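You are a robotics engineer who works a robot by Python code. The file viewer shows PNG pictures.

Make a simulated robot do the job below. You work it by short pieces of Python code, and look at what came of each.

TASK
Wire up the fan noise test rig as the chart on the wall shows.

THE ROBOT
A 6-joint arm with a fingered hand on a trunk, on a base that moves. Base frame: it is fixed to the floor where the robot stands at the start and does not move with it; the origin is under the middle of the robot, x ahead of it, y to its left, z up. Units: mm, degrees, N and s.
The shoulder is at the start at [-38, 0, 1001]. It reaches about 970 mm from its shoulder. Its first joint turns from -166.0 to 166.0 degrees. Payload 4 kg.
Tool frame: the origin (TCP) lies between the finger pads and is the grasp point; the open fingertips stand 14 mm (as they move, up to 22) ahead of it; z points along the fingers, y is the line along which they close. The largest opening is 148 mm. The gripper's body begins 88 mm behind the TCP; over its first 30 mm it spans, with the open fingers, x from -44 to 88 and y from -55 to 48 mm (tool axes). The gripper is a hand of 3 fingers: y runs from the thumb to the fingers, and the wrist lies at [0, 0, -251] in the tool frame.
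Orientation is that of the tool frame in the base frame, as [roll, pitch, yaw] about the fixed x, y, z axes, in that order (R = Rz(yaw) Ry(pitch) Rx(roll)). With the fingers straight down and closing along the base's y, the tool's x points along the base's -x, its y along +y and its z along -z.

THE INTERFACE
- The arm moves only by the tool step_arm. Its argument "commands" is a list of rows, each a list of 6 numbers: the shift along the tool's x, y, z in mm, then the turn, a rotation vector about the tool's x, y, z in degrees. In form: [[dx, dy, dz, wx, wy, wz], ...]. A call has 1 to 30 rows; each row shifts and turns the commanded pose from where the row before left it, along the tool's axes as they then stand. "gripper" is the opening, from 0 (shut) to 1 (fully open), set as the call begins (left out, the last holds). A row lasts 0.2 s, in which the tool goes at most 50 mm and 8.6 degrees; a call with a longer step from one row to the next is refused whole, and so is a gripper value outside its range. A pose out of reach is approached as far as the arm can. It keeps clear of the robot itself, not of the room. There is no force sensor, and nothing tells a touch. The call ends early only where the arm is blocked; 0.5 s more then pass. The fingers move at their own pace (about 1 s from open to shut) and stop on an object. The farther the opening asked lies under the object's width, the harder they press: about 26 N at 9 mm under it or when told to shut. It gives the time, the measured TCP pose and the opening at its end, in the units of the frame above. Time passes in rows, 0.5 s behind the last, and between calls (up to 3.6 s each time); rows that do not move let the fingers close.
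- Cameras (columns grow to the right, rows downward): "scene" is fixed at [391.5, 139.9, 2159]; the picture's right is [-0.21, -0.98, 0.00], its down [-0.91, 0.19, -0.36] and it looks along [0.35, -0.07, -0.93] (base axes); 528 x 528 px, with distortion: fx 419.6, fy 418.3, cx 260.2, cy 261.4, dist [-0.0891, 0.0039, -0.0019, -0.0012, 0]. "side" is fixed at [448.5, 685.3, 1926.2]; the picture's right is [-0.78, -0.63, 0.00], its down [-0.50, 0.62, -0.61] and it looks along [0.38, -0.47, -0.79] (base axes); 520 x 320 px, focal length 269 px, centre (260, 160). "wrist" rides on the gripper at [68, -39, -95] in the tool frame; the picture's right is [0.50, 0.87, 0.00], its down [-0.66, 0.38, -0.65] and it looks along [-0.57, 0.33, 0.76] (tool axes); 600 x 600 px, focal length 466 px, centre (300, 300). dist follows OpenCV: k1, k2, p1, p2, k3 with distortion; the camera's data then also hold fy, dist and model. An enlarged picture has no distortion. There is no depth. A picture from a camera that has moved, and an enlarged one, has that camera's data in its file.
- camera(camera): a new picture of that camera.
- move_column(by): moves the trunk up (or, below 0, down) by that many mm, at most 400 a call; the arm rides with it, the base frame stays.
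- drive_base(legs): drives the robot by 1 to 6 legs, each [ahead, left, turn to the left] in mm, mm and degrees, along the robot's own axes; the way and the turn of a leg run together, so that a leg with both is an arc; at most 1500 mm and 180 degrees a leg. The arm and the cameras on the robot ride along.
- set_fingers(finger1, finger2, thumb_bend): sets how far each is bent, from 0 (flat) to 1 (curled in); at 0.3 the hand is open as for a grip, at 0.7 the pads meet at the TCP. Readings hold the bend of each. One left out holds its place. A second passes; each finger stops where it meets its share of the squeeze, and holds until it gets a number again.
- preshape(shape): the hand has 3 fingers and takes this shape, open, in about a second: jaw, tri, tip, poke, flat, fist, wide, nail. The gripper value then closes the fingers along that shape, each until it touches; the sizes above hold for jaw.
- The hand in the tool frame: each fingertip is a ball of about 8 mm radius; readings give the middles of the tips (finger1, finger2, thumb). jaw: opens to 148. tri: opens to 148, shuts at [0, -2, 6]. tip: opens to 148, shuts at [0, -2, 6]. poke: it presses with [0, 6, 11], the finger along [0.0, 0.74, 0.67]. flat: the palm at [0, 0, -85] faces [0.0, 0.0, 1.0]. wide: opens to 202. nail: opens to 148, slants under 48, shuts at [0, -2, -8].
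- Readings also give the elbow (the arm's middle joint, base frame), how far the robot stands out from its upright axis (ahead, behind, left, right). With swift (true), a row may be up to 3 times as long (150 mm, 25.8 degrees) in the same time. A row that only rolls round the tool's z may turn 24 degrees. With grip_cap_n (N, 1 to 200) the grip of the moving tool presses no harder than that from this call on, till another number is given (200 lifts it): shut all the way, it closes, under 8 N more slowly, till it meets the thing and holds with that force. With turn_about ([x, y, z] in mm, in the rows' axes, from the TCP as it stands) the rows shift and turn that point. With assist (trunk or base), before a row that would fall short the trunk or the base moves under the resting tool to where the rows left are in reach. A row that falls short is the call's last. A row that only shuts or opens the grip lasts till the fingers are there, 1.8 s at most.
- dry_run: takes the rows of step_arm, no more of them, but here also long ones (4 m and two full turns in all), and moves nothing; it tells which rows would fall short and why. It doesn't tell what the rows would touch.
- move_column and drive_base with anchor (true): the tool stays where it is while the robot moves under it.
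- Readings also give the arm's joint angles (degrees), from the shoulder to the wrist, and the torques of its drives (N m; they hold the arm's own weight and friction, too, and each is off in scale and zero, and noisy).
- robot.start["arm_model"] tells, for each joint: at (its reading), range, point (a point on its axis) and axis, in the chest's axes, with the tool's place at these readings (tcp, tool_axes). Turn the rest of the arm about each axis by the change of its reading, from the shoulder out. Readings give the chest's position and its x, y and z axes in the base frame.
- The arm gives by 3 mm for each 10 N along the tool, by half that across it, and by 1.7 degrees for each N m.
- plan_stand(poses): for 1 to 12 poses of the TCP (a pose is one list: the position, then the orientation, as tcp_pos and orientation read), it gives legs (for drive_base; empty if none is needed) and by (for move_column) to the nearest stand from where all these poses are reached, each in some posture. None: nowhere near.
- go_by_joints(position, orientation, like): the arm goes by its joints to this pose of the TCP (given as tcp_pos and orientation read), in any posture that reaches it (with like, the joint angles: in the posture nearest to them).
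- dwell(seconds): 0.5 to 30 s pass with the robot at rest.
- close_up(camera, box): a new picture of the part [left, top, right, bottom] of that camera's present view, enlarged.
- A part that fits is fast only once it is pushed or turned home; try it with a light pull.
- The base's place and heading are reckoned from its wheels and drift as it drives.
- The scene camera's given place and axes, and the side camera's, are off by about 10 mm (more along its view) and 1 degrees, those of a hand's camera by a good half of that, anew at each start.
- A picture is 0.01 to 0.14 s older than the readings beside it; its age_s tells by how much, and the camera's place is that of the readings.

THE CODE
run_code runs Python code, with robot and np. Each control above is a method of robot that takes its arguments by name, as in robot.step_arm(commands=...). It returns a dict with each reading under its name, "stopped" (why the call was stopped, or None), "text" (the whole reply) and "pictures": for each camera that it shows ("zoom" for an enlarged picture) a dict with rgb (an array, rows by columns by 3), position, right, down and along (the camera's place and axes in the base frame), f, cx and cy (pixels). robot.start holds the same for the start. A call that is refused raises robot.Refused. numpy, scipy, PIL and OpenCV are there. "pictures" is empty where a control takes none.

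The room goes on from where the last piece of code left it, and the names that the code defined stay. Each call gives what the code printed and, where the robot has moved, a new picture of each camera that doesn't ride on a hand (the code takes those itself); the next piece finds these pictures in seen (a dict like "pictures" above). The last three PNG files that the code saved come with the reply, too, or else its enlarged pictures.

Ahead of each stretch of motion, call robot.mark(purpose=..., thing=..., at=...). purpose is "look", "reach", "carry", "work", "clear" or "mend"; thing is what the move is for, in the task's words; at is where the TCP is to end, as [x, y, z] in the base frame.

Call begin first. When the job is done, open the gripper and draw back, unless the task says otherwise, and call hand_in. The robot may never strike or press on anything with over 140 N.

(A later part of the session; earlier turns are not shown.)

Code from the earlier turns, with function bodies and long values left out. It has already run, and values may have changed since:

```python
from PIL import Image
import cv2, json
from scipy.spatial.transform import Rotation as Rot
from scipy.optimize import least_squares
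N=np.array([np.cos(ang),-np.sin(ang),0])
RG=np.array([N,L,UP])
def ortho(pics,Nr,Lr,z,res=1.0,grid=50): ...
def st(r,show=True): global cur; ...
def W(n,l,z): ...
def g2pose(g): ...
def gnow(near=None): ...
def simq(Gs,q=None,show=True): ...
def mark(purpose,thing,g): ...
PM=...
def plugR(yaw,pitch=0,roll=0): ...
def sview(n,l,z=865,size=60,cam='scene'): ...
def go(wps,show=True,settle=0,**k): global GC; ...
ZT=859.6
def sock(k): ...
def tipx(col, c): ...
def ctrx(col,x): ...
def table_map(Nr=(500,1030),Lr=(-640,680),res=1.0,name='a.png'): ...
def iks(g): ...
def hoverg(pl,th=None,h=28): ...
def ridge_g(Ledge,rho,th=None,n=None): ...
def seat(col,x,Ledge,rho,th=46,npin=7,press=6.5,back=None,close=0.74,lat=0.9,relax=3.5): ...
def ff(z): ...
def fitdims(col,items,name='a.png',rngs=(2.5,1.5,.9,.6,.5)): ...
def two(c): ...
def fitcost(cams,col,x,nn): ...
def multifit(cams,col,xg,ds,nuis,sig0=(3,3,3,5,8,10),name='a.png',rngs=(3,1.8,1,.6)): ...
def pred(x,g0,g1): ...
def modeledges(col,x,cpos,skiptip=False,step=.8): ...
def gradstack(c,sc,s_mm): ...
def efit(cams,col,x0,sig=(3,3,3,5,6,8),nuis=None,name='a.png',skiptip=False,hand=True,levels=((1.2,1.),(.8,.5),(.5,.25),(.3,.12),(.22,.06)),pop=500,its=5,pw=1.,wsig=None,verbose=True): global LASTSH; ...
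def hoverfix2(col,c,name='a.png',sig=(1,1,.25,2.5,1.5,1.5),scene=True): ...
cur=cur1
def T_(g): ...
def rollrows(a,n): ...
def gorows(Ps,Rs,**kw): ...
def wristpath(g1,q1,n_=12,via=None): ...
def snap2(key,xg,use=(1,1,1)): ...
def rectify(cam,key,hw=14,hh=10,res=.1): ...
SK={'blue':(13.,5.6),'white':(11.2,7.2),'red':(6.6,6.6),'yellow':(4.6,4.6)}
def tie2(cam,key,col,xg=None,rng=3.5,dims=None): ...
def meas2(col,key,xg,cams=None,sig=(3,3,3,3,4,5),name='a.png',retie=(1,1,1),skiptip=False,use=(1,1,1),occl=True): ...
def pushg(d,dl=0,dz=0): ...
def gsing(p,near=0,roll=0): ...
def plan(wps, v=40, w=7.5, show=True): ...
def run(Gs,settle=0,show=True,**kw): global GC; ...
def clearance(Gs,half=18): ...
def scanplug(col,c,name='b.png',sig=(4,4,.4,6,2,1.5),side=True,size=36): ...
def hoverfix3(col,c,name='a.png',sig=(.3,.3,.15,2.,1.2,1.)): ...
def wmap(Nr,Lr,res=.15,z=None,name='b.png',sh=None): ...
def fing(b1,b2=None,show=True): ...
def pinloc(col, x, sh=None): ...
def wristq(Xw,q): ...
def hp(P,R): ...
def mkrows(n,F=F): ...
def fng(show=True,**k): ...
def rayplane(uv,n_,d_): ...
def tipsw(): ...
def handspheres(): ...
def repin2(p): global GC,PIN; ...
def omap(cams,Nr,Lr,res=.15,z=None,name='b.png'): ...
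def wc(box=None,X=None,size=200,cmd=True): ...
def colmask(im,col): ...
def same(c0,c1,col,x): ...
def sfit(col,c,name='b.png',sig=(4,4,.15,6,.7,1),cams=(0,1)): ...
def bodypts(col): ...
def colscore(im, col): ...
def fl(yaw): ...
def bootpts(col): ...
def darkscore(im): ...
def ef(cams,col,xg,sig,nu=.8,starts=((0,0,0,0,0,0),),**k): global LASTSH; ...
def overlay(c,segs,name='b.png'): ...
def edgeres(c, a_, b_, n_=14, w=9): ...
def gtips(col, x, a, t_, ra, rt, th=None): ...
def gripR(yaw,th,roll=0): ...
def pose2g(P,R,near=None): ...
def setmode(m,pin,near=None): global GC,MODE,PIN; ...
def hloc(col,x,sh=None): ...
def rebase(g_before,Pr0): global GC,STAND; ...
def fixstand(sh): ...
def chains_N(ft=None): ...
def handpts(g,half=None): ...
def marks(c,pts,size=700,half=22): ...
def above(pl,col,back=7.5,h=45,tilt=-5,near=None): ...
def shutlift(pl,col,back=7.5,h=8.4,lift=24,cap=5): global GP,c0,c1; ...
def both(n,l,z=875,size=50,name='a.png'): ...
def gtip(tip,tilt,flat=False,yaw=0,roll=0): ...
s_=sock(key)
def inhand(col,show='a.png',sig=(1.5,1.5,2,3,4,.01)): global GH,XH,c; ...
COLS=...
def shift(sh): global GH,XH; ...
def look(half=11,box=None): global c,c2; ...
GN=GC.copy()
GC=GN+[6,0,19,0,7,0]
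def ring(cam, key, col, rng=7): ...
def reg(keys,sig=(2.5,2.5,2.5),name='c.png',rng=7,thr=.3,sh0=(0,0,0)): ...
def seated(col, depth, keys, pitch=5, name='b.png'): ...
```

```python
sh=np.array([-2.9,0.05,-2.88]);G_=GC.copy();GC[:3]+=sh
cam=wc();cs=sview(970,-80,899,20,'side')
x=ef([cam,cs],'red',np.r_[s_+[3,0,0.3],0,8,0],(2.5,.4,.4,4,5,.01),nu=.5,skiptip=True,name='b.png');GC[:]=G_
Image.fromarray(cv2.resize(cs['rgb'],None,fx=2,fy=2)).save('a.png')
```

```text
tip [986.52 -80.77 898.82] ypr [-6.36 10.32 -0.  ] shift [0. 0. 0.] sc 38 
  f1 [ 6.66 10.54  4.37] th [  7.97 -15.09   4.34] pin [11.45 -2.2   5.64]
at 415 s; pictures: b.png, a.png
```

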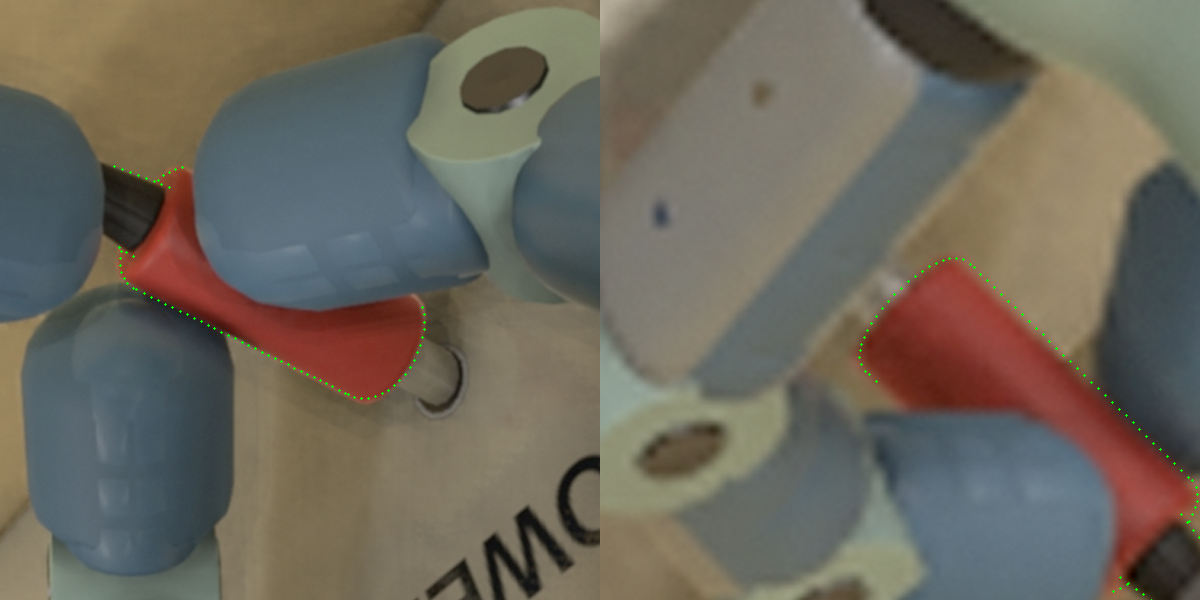

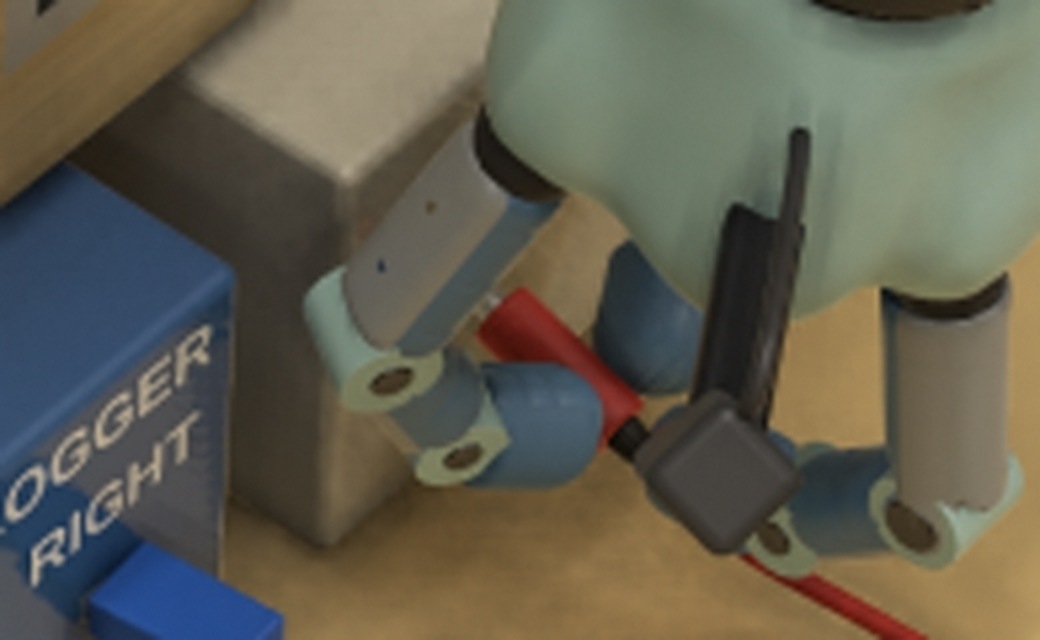

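```python
go([GC+[2.5,-2.3,5.5,0,2,0]],cmd=True,v=3,w=2.5)
look();x=seated('red',4,['c_pow','c_front'],pitch=3)
```

```text
t 415.5 g [962.56 -82.42 905.87   0.77  16.1   -0.1 ] err [-3.03 -0.02 -2.28 -0.06 -0.9  -0.1 ] q [-16.5  25.6  66.1  -9.1  60.3  18.1] tips [[7.6, 4.1, -10.2], [-6.1, 1.8, -10.1]]
[[7.6, 4.1, -10.2], [-6.1, 1.8, -10.1], [0.0, -18.5, -4.8]]
c_pow [0.  4.4 7. ] 0.3
c_front [0.  6.7 5.4] 0.78
shift [-3.4  -0.76 -2.55] rot [ 0.02  0.03 -0.04] sd [1.27 2.03 1.1 ] chi 2.9
tip [984.77 -79.43 904.34] ypr [ 1.15 16.71  0.  ] shift [ 0.03 -0.33  0.59] sc -106 
  f1 [12.59  4.03 10.44] th [10.22 -9.66 10.35] pin [15.96 -3.59  8.27]
depth 0.4 off [1.04 4.67]
at 417 s; pictures: scene, side, a.png, c.png, b.png
```

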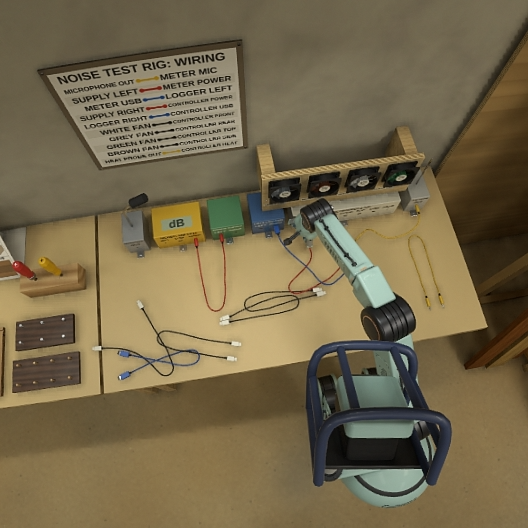

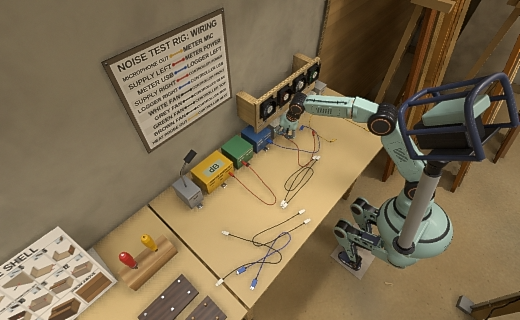

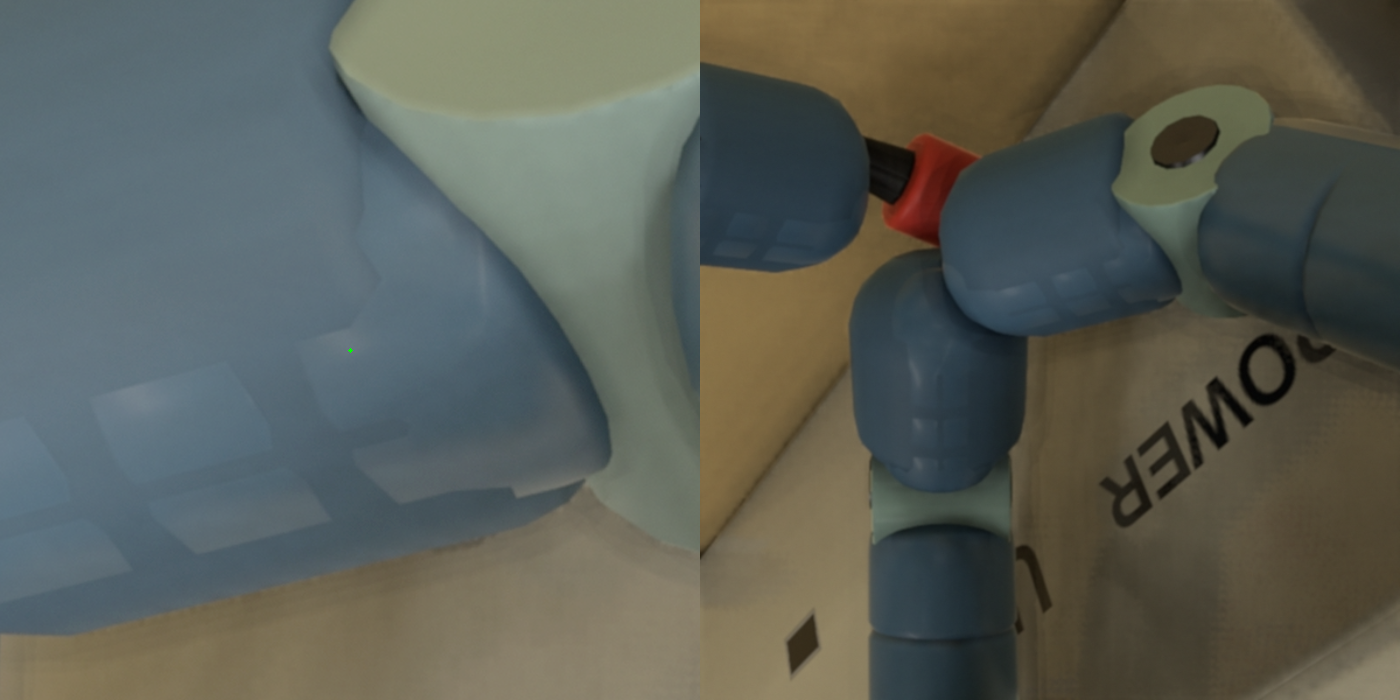

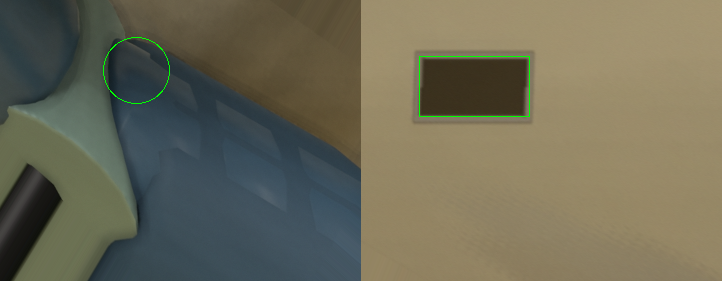

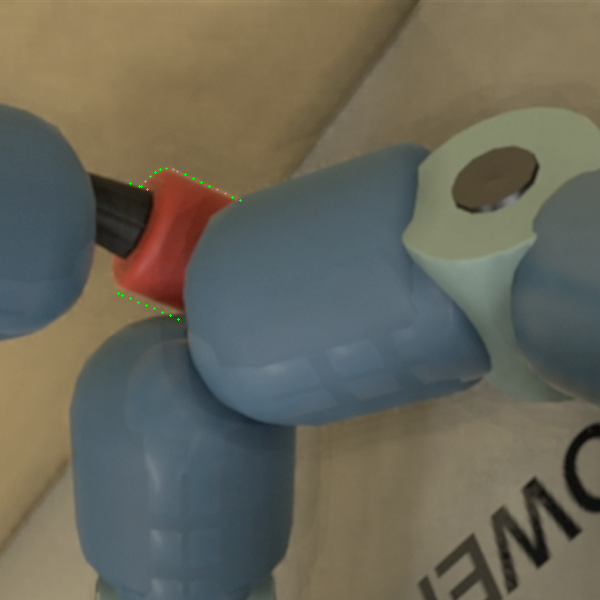

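```python
sh=np.array([-3.3,-0.4,-2.6]);G_=GC.copy();GC[:3]+=sh
cam=wc(box=(180,150,480,450));cs=sview(970,-80,899,20,'side')
x=ef([cam,cs],'red',np.r_[s_+[2.5,0,0.3],-3,10,0],(2.5,.4,.4,4,5,.01),nu=.8,skiptip=True,name='b.png',starts=((0,0,0,0,0,0),(0,0,0,3,5,0),(2,0,0,0,-6,0)))
P,R=g2pose(GC);tp=(np.array(cur['fingertips'])@R.T+P)@RG.T+LASTSH;print('tips',tp-s_);print('in plug frame',(tp-x[:3])@(RG@plugR(*x[3:]))+[37.1,0,0]);GC[:]=G_
Image.fromarray(cv2.resize(cs['rgb'],None,fx=2,fy=2)).save('a.png');print(cur['torques'] if 'torques' in cur else cur.keys())
```

```text
tip [985.97 -77.85 901.97] ypr [ 6.75 20.48  0.  ] shift [0. 0. 0.] sc -134 
  f1 [13.27  5.84 13.91] th [ 9.66 -7.57 14.44] pin [15.78 -2.12 11.79]
tips [[-26.1    5.22   6.99]
 [-28.07  -8.51   6.22]
 [-46.02  -2.66  -4.78]]
in plug frame [[ 13.27   5.84  13.91]
 [  9.66  -7.57  14.44]
 [-10.25   0.35  10.13]]
dict_keys(['stopped', 'text', 'time', 'tcp_pos', 'orientation', 'width', 'shape', 'bend', 'fingertips', 'joint angles', 'joint torques', 'elbow', "joints allow a turn about the tool's z of", 'trunk travel left (down, up)', 'robot x, y, heading', 'stands out', 'chest position', 'chest axes', 'pictures'])
at 419 s; pictures: b.png, a.png
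```

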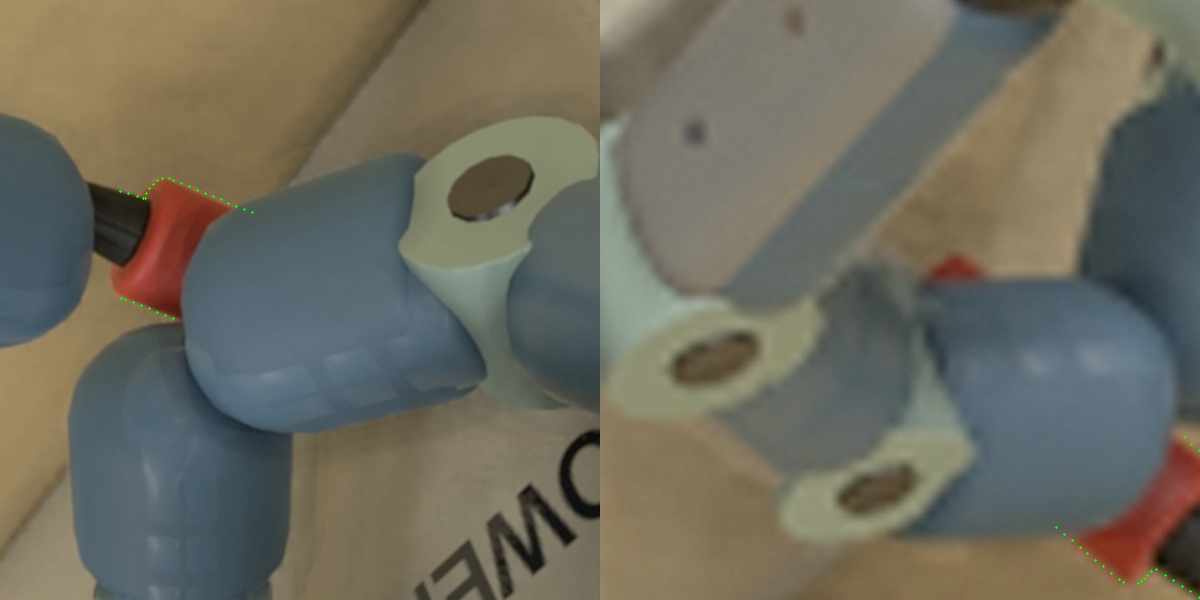

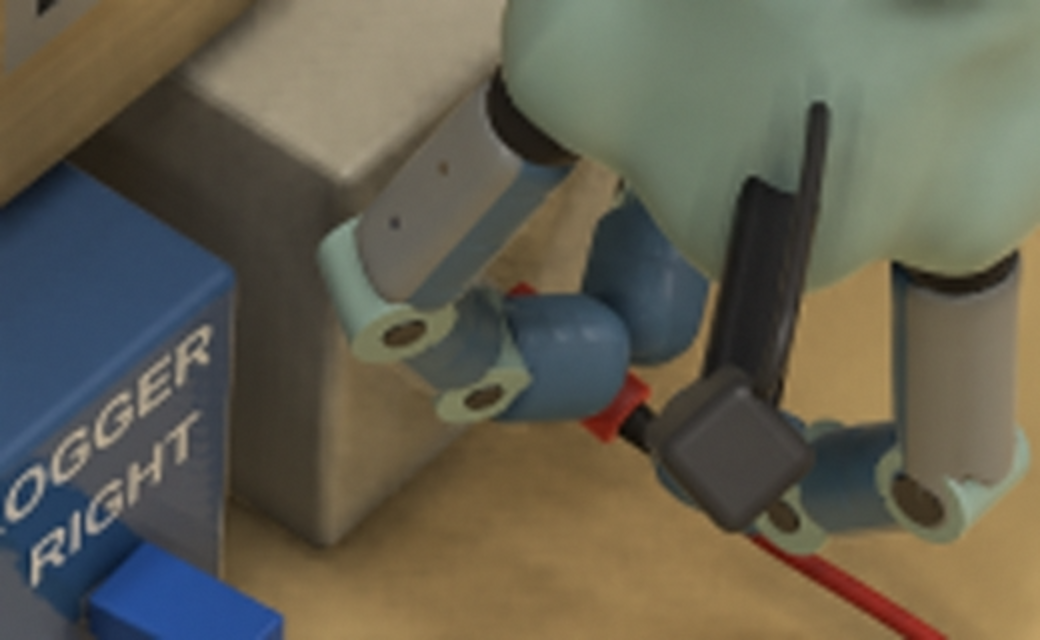

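```python
b0=wc(box=(180,150,480,450))
go([GC+[0.5,1,4,0,0,0]],cmd=True,v=2)
b1=wc(box=(180,150,480,450));print(cur['fingertips'])
Image.fromarray(np.hstack([b0['rgb'],b1['rgb']])).save('a.png')
```

```text
t 422.9 g [962.13 -83.84 911.87   0.77  16.1   -0.1 ] err [-3.95 -2.45 -0.28 -0.06 -0.9  -0.1 ] q [-16.6  25.6  65.3  -9.1  61.1  18. ] tips [[7.6, 4.1, -10.2], [-6.1, 1.8, -10.1]]
[[7.6, 4.1, -10.2], [-6.1, 1.8, -10.1], [-0.1, -19.4, -4.9]]
at 423 s; pictures: scene, side, a.png
```

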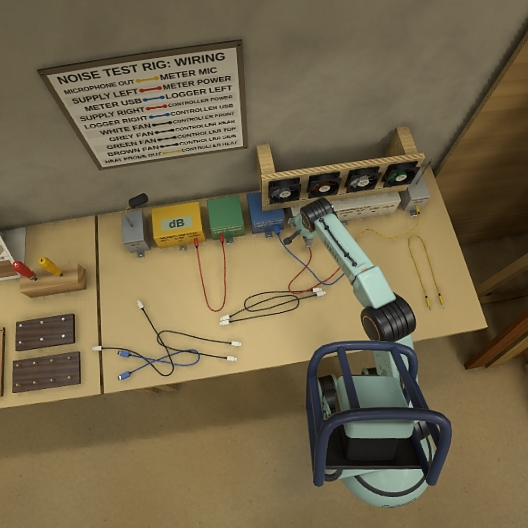

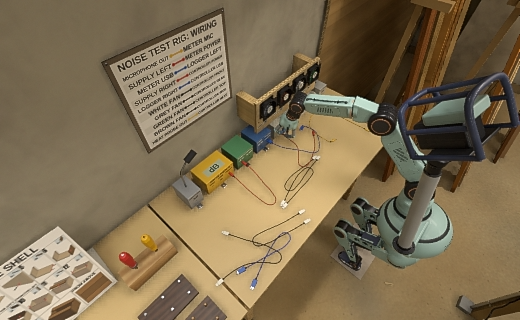

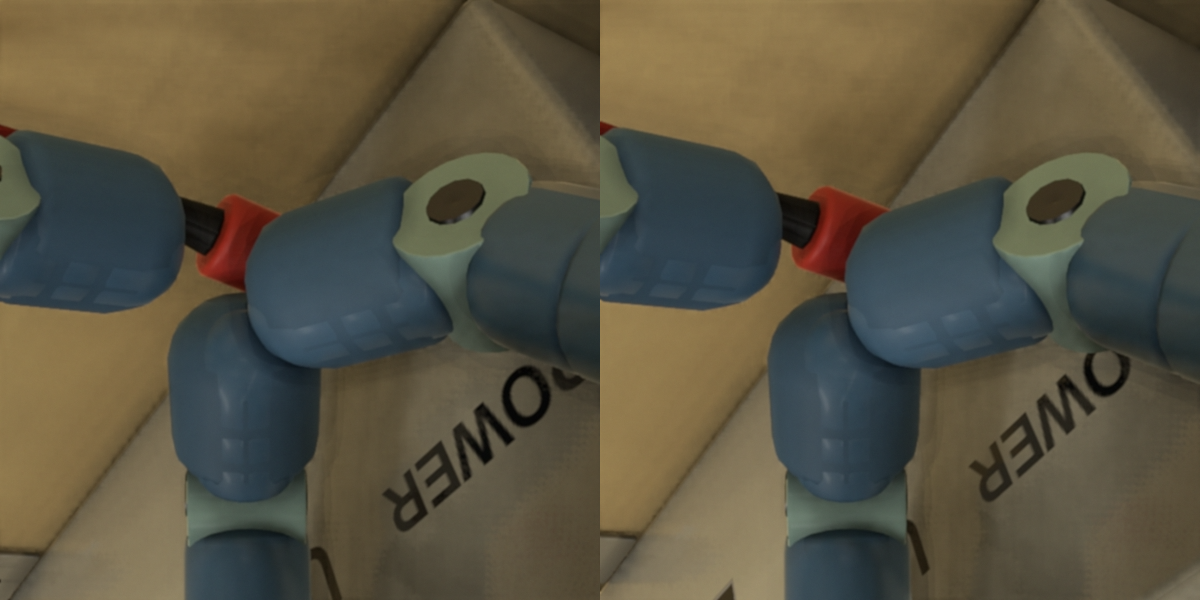

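```python
go([GC+[0.5,1,7,0,0,0]],cmd=True,v=2)
b2=wc(box=(180,150,480,450));print(cur['fingertips'])
cs=sview(970,-80,899,20,'side')
Image.fromarray(np.hstack([b2['rgb'],cv2.resize(cs['rgb'],(975,600))])).save('a.png')
```

```text
t 426.4 g [964.32 -81.92 919.37   0.77  16.2   -0.1 ] err [-2.27 -1.53  0.23 -0.06 -0.8  -0.1 ] q [-16.8  25.8  63.8  -9.1  62.4  18. ] tips [[7.6, 4.1, -10.2], [-6.1, 1.8, -10.1]]
[[7.6, 4.1, -10.2], [-6.1, 1.8, -10.1], [-0.2, -16.0, -7.4]]
at 427 s; pictures: scene, side, a.png
```

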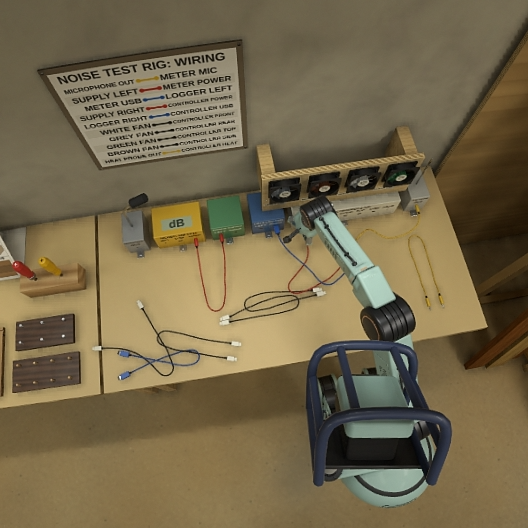

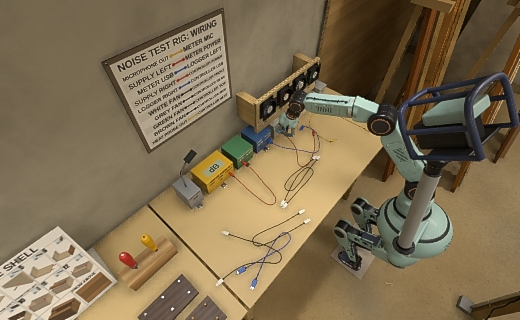

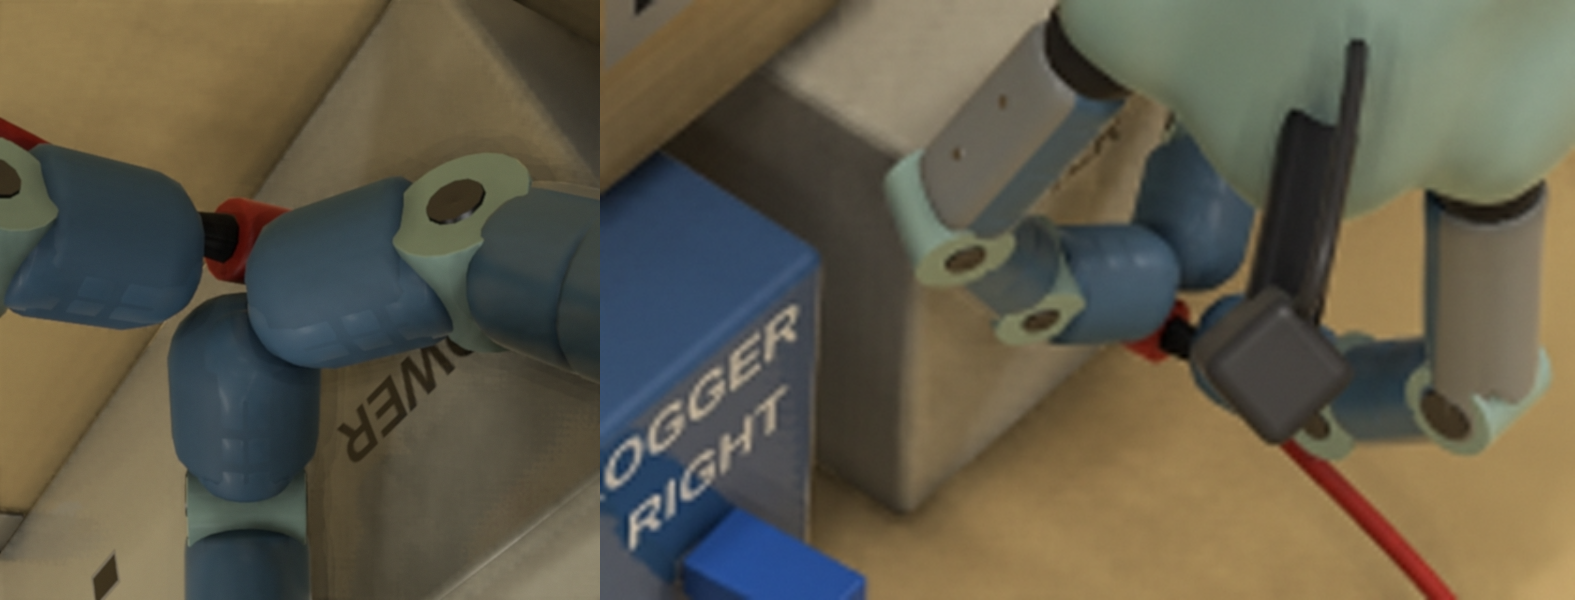

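```python
sh=reg(['c_front'],sig=(1,1,1),sh0=(-1.8,-.3,-.3));G_=GC.copy();GC[:3]+=sh
cam=wc(box=(180,150,480,450));cs=sview(970,-80,899,20,'side')
x=ef([cam,cs],'red',np.r_[s_+[6,0,0],0,-2,0],(2.5,.3,.3,3,3,.01),nu=.8,skiptip=True,name='b.png',starts=((0,0,0,0,0,0),(2,0,0,0,3,0),(-2,0,0,0,-3,0)))
P,R=g2pose(GC);tp=(np.array(cur['fingertips'])@R.T+P)@RG.T+LASTSH;print('depth',x[0]-s_[0],'tips',tp-s_);print('in plug frame',(tp-x[:3])@(RG@plugR(*x[3:]))+[37.1,0,0]);print([e for e in clearance([GC]) if e[2]!='palm'][:2]);GC[:]=G_
```

```text
c_front [0.  5.1 3.2] 0.83
shift [-2.52 -0.5  -0.67] rot [ 0.01  0.03 -0.04] sd [0.65 0.85 0.64] chi 0.6
tip [994.81 -80.39 898.86] ypr [ 0.53 -3.83 -0.  ] shift [0. 0. 0.] sc -114 
  f1 [ 1.11  7.36 18.37] th [-0.93 -6.35 17.46] pin [ 5.11 -0.22 17.52]
depth 10.42410906142618 tips [[-24.32   7.12  19.91]
 [-26.3   -6.61  19.15]
 [-42.61  -0.94  11.36]]
in plug frame [[  1.11   7.36  18.37]
 [ -0.93  -6.35  17.46]
 [-16.64  -0.53   8.6 ]]
[(np.float64(4.0), 'device', 'f2pip'), (np.float64(4.3), 'device', 'f1pip')]
at 429 s; pictures: c.png, b.png
```

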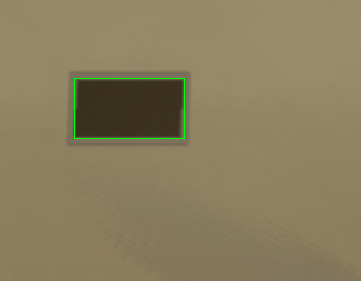

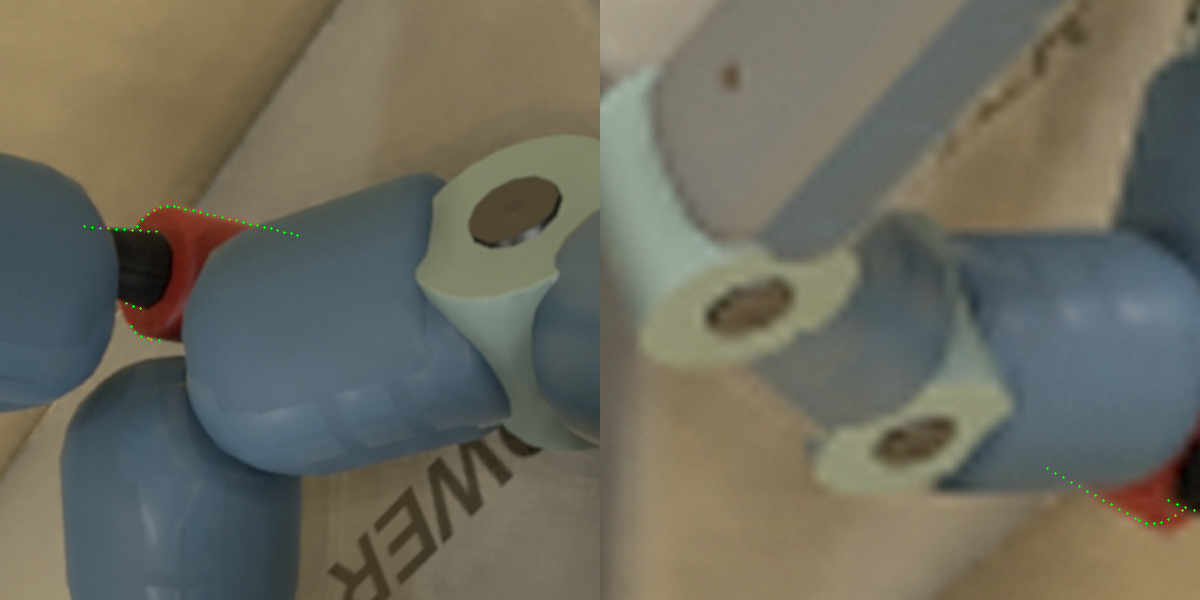

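```python
go([GC+[0,0.5,-3.5,0,0,0]],cmd=True,v=2);print(cur['fingertips'])
r=st(robot.step_arm(commands=[[0]*6]*3,gripper=0,grip_cap_n=22),False);print(cur['fingertips'],gnow(0)-GC)
b3=wc(box=(180,150,480,450));cs=sview(970,-80,899,20,'side')
Image.fromarray(np.hstack([b3['rgb'],cv2.resize(cs['rgb'],(975,600))])).save('a.png')
```

```text
t 432.0 g [964.02 -82.04 916.57   0.77  16.2   -0.1 ] err [-2.56 -2.14  0.93 -0.06 -0.8  -0.1 ] q [-16.7  25.8  64.3  -9.2  61.9  18. ] tips [[7.6, 4.1, -10.2], [-6.1, 1.8, -10.1]]
[[7.6, 4.1, -10.2], [-6.1, 1.8, -10.1], [-0.2, -16.0, -7.4]]
[[6.6, 0.6, -12.5], [-4.5, -1.5, -12.9], [0.2, -13.3, -8.4]] [-3.69 -1.4  -0.08 -0.06 -0.9  -0.1 ]
at 433 s; pictures: scene, side, a.png
```

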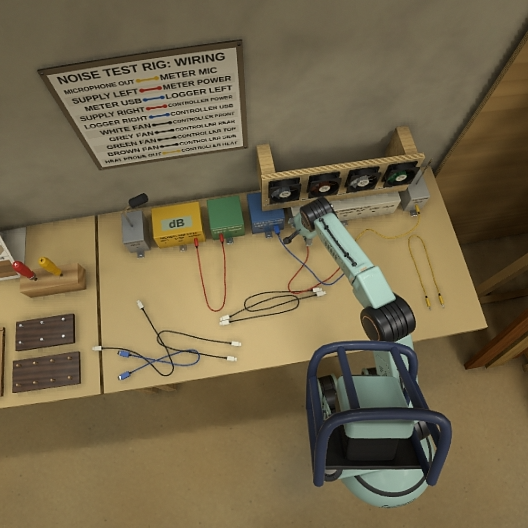

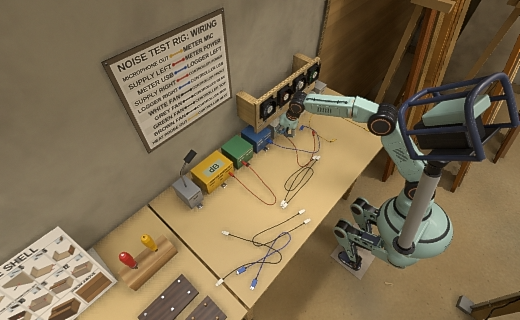

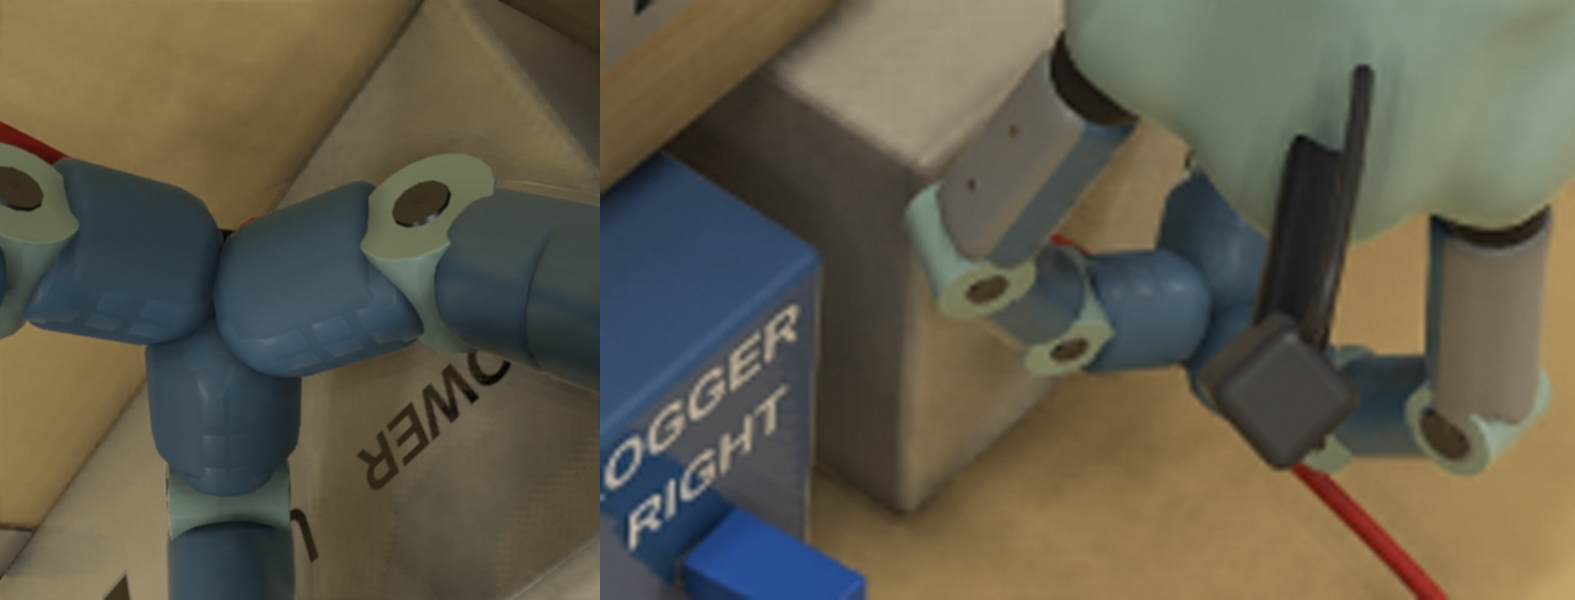

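```python
go([GC+[3.5,0,-0.5,0,1,0]],cmd=True,v=2);print(cur['fingertips'])
g=GC+[-38,0,14,0,-6,0]
mark('clear','red plug at CONTROLLER POWER',g)
go([GC+[-9,0,6,0,0,0],g],cmd=True,v=12,gripper=0.2,grip_cap_n=5)
cam=wc(X=W(*s_)-N*12,size=150);cs=sview(975,-80,899,20,'side')
Image.fromarray(np.hstack([cam['rgb'],cv2.resize(cs['rgb'],(975,600))])).save('a.png')
```

```text
t 433.7 g [963.18 -81.08 915.87   0.67  17.3   -0.1 ] err [-6.9  -1.19  0.72 -0.16 -0.7  -0.1 ] q [-16.8  25.1  66.   -9.6  59.9  18.5] tips [[5.1, 0.1, -10.9], [-4.8, -1.7, -11.2]]
[[5.1, 0.1, -10.9], [-4.8, -1.7, -11.2], [0.0, -13.6, -7.7]]
t 435.3 g [932.98 -80.72 928.64   1.17  11.6    0.1 ] err [ 0.89 -0.83 -0.5   0.34 -0.4   0.1 ] q [-17.1  22.9  66.2  -7.4  67.1  17.1] tips [[19.1, 11.0, -8.8], [-20.0, 10.8, -7.9]]
at 435 s; pictures: scene, side, a.png
```

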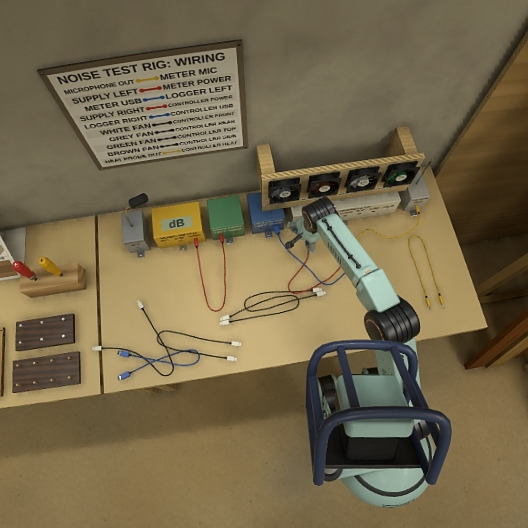

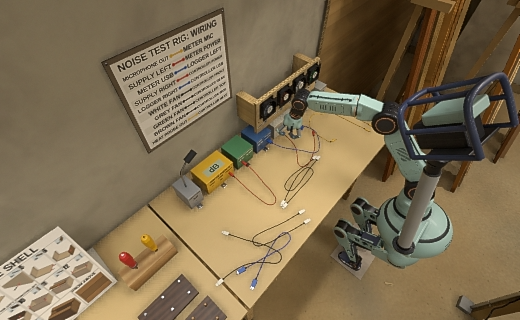

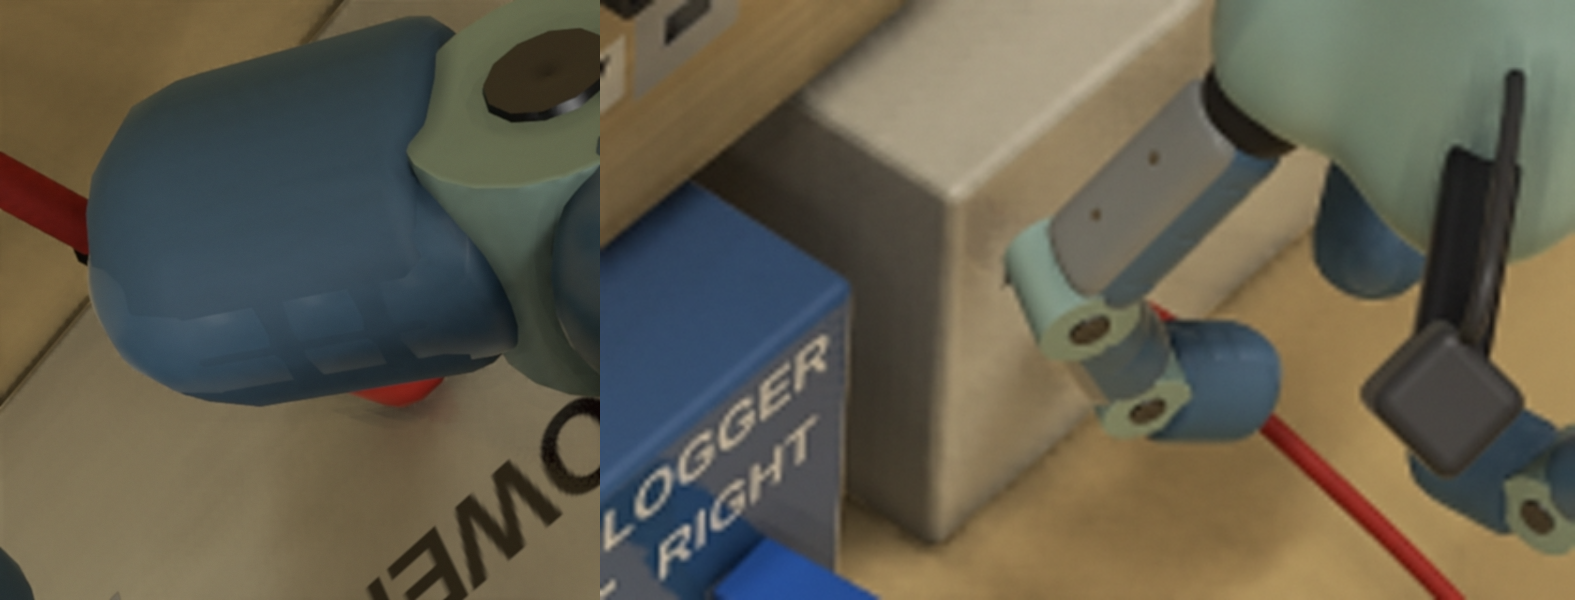

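```python
cs=sview(840,-220,865,75,'side');a=sview(840,-220,865,110)
Image.fromarray(cv2.resize(cs['rgb'],(1400,int(1400*cs['rgb'].shape[0]/cs['rgb'].shape[1])))).save('a.png')
Image.fromarray(ortho([cs],(660,1000),(-420,40),ZT+5,.4)).save('b.png')
Image.fromarray(cv2.resize(wc(box=(0,0,600,600))['rgb'],(900,900))).save('c.png')
```

```text
at 435 s; pictures: a.png, b.png, c.png
```

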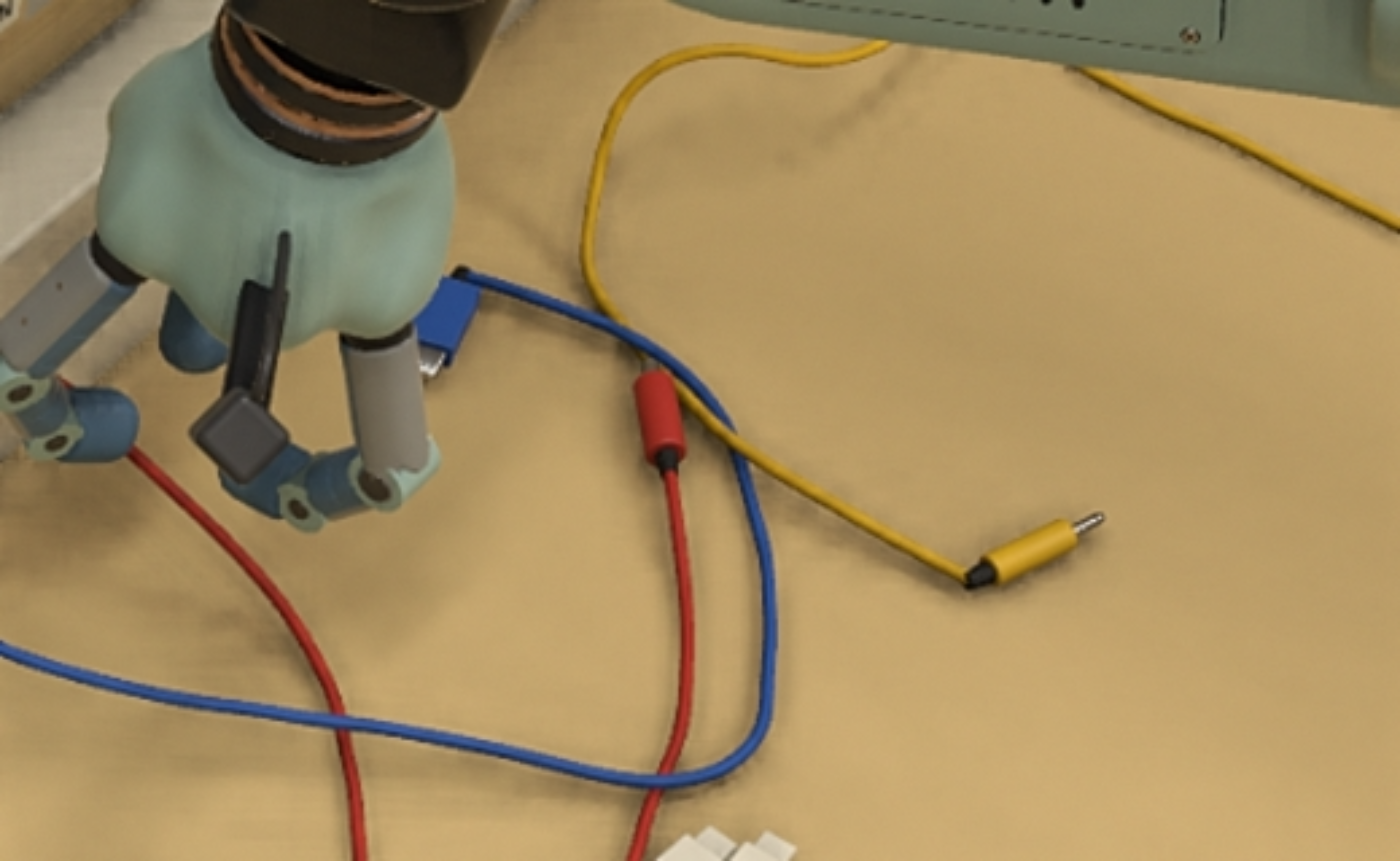

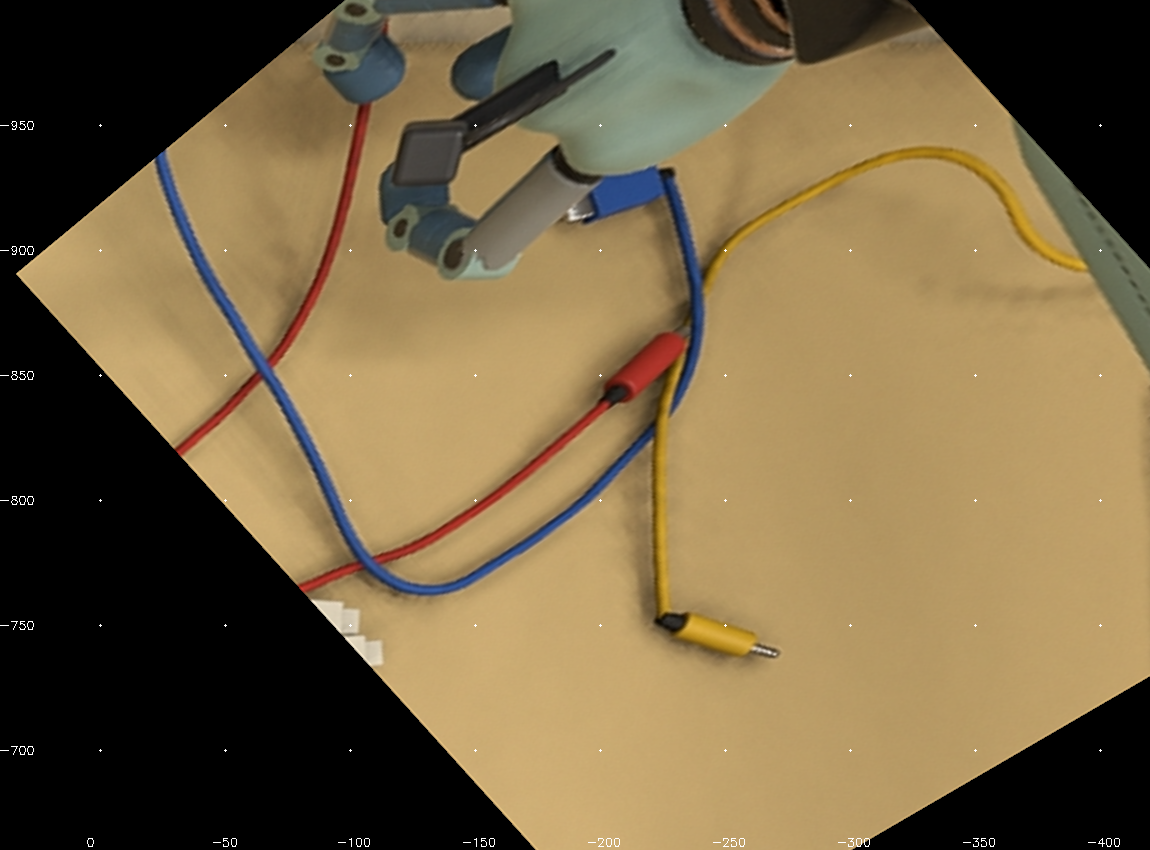

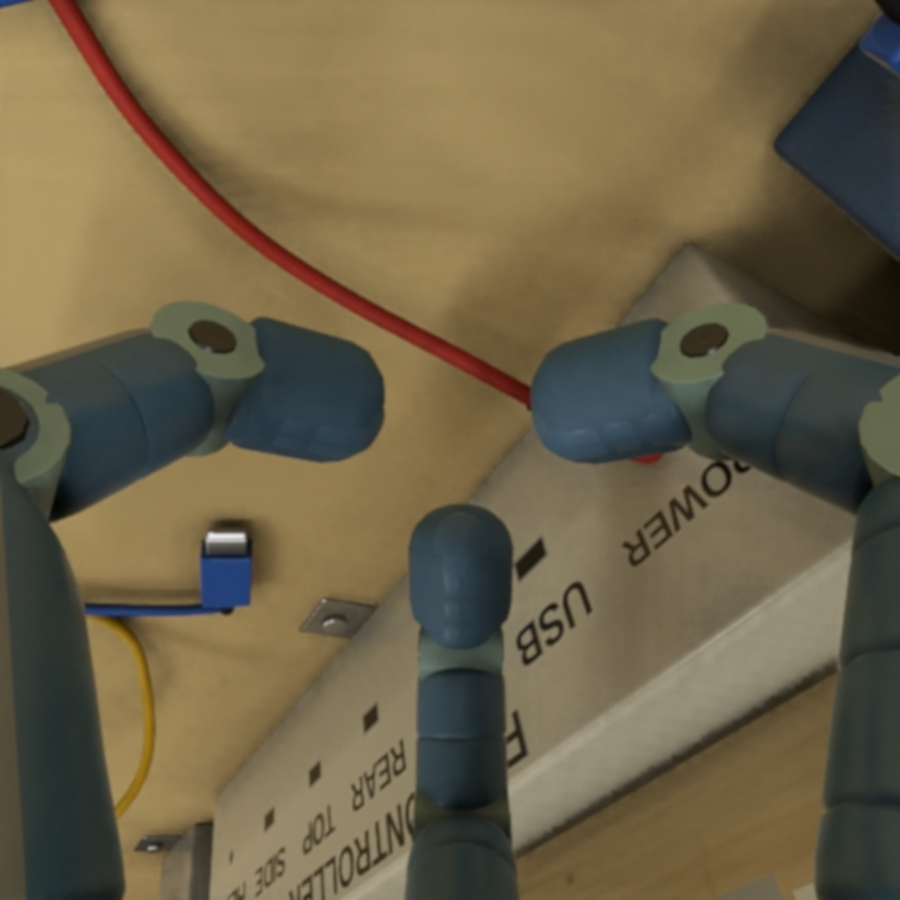

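```python
cw=wc(X=W(920,-207,864),size=100);cs=sview(920,-207,865,24,'side')
x=ef([cw,cs],'blue',tipx('blue',(920,-208,112)),(4,4,1,6,3,3),nu=1.5,name='b.png');pl=ctrx('blue',x);print(pl,x[2]-ZT)
ga=above(pl,'blue',back=7,h=40)
wps=[np.r_[908,-125,938,35,3,0],np.r_[915,-195,925,ga[3]-15,-4,0],ga]
Gs,ok=plan(wps,v=40,w=8.3);simq(Gs);print(clearance(Gs),clearance([ga-[0,0,32,0,0,0]]))
```

```text
tip [ 916.93 -185.47  865.24] ypr [108.19   1.38  -0.9 ] shift [0. 0. 0.] sc 385 
  f1 [150.77 -57.14  61.79] th [113.45 -45.47  61.95] pin [133.48 -48.32  60.83]
[ 923.96 -206.85  108.19] 5.6388884802991015
15 rows 1 0 every row is in reach []
n 15 end q [  -4.   28.   61.   -6.   77. -103.] min [ -16.   22.   59.   -6.   68. -103.] max [-4. 28. 67. -1. 83. 13.] step [ 2.  1.  2.  2.  3. 10.] err 0.0
[(np.float64(6.9), 'device', 'f2pip'), (np.float64(12.9), 'device', 'palm'), (np.float64(17.5), 'fans', 'wrist'), (np.float64(17.9), 'device', 'f2base')] [(np.float64(-1.5), 'table', 'f2tip'), (np.float64(-0.7), 'table', 'f1tip'), (np.float64(2.0), 'table', 'thtip'), (np.float64(3.2), 'table', 'f2dip')]
at 435 s; pictures: scene, side, b.png
```

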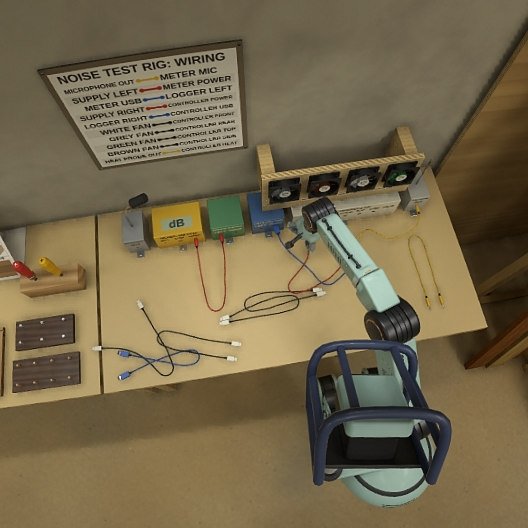

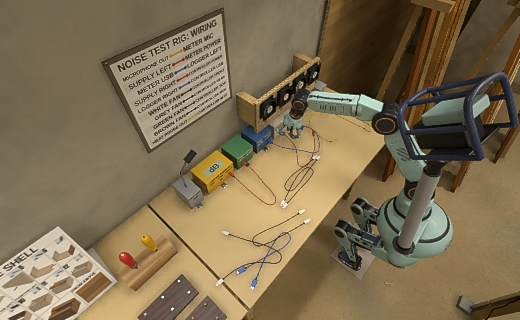

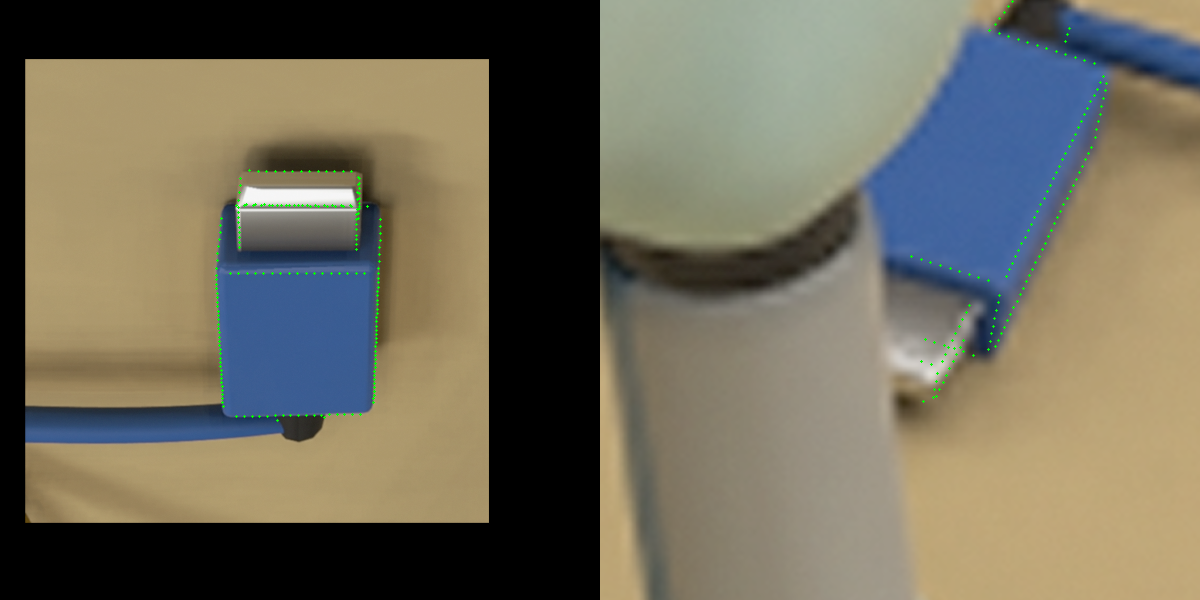

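```python
THING='blue plug to CONTROLLER USB'
ga=above(pl,'blue',back=5.5,h=17)
wps=[np.r_[908,-125,938,35,3,0],np.r_[918,-200,915,ga[3]-10,-4,0],ga+[0,0,12,0,0,0],ga]
Gs,ok=plan(wps,v=36,w=8.3);print(clearance(Gs))
if ok:
    mark('reach','blue plug for CONTROLLER USB',ga+[0,0,-9,0,0,0]);run(Gs,gripper=0.22)
    HB=(190,160,490,460)
    c=wc();xg=tipx('blue',pl);x=ef([c],'blue',xg,(1.5,1.5,.15,2,.7,1),nu=2.5,name='a.png')
    a=sview(975,-80,899,30);b=sview(975,-80,899,20,'side');Image.fromarray(np.hstack([cv2.resize(a['rgb'],(600,600)),cv2.resize(b['rgb'],(975,600))])).save('b.png')
```

```text
16 rows 1 0 every row is in reach []
[(np.float64(6.4), 'device', 'f2pip'), (np.float64(7.5), 'table', 'f2tip'), (np.float64(8.3), 'table', 'f1tip'), (np.float64(11.0), 'table', 'thtip')]
t 438.8 g [ 926.43 -216.66  875.12  108.27   -5.      0.5 ] err [-0.15 -1.83 -1.48  0.08  0.    0.5 ] q [  -3.6   29.    62.3   -6.    74.8 -103.6] tips [[21.1, 11.6, -8.3], [-20.9, 11.7, -8.5]]
tip [ 917.27 -185.67  864.19] ypr [108.26   0.22  -0.44] shift [-0.8   0.41  0.08] sc 327 
  f1 [10.62 21.93 12.7 ] th [ 10.68 -20.07  12.57] pin [ 6.48  0.83 12.62]
at 439 s; pictures: scene, side, a.png, b.png
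```

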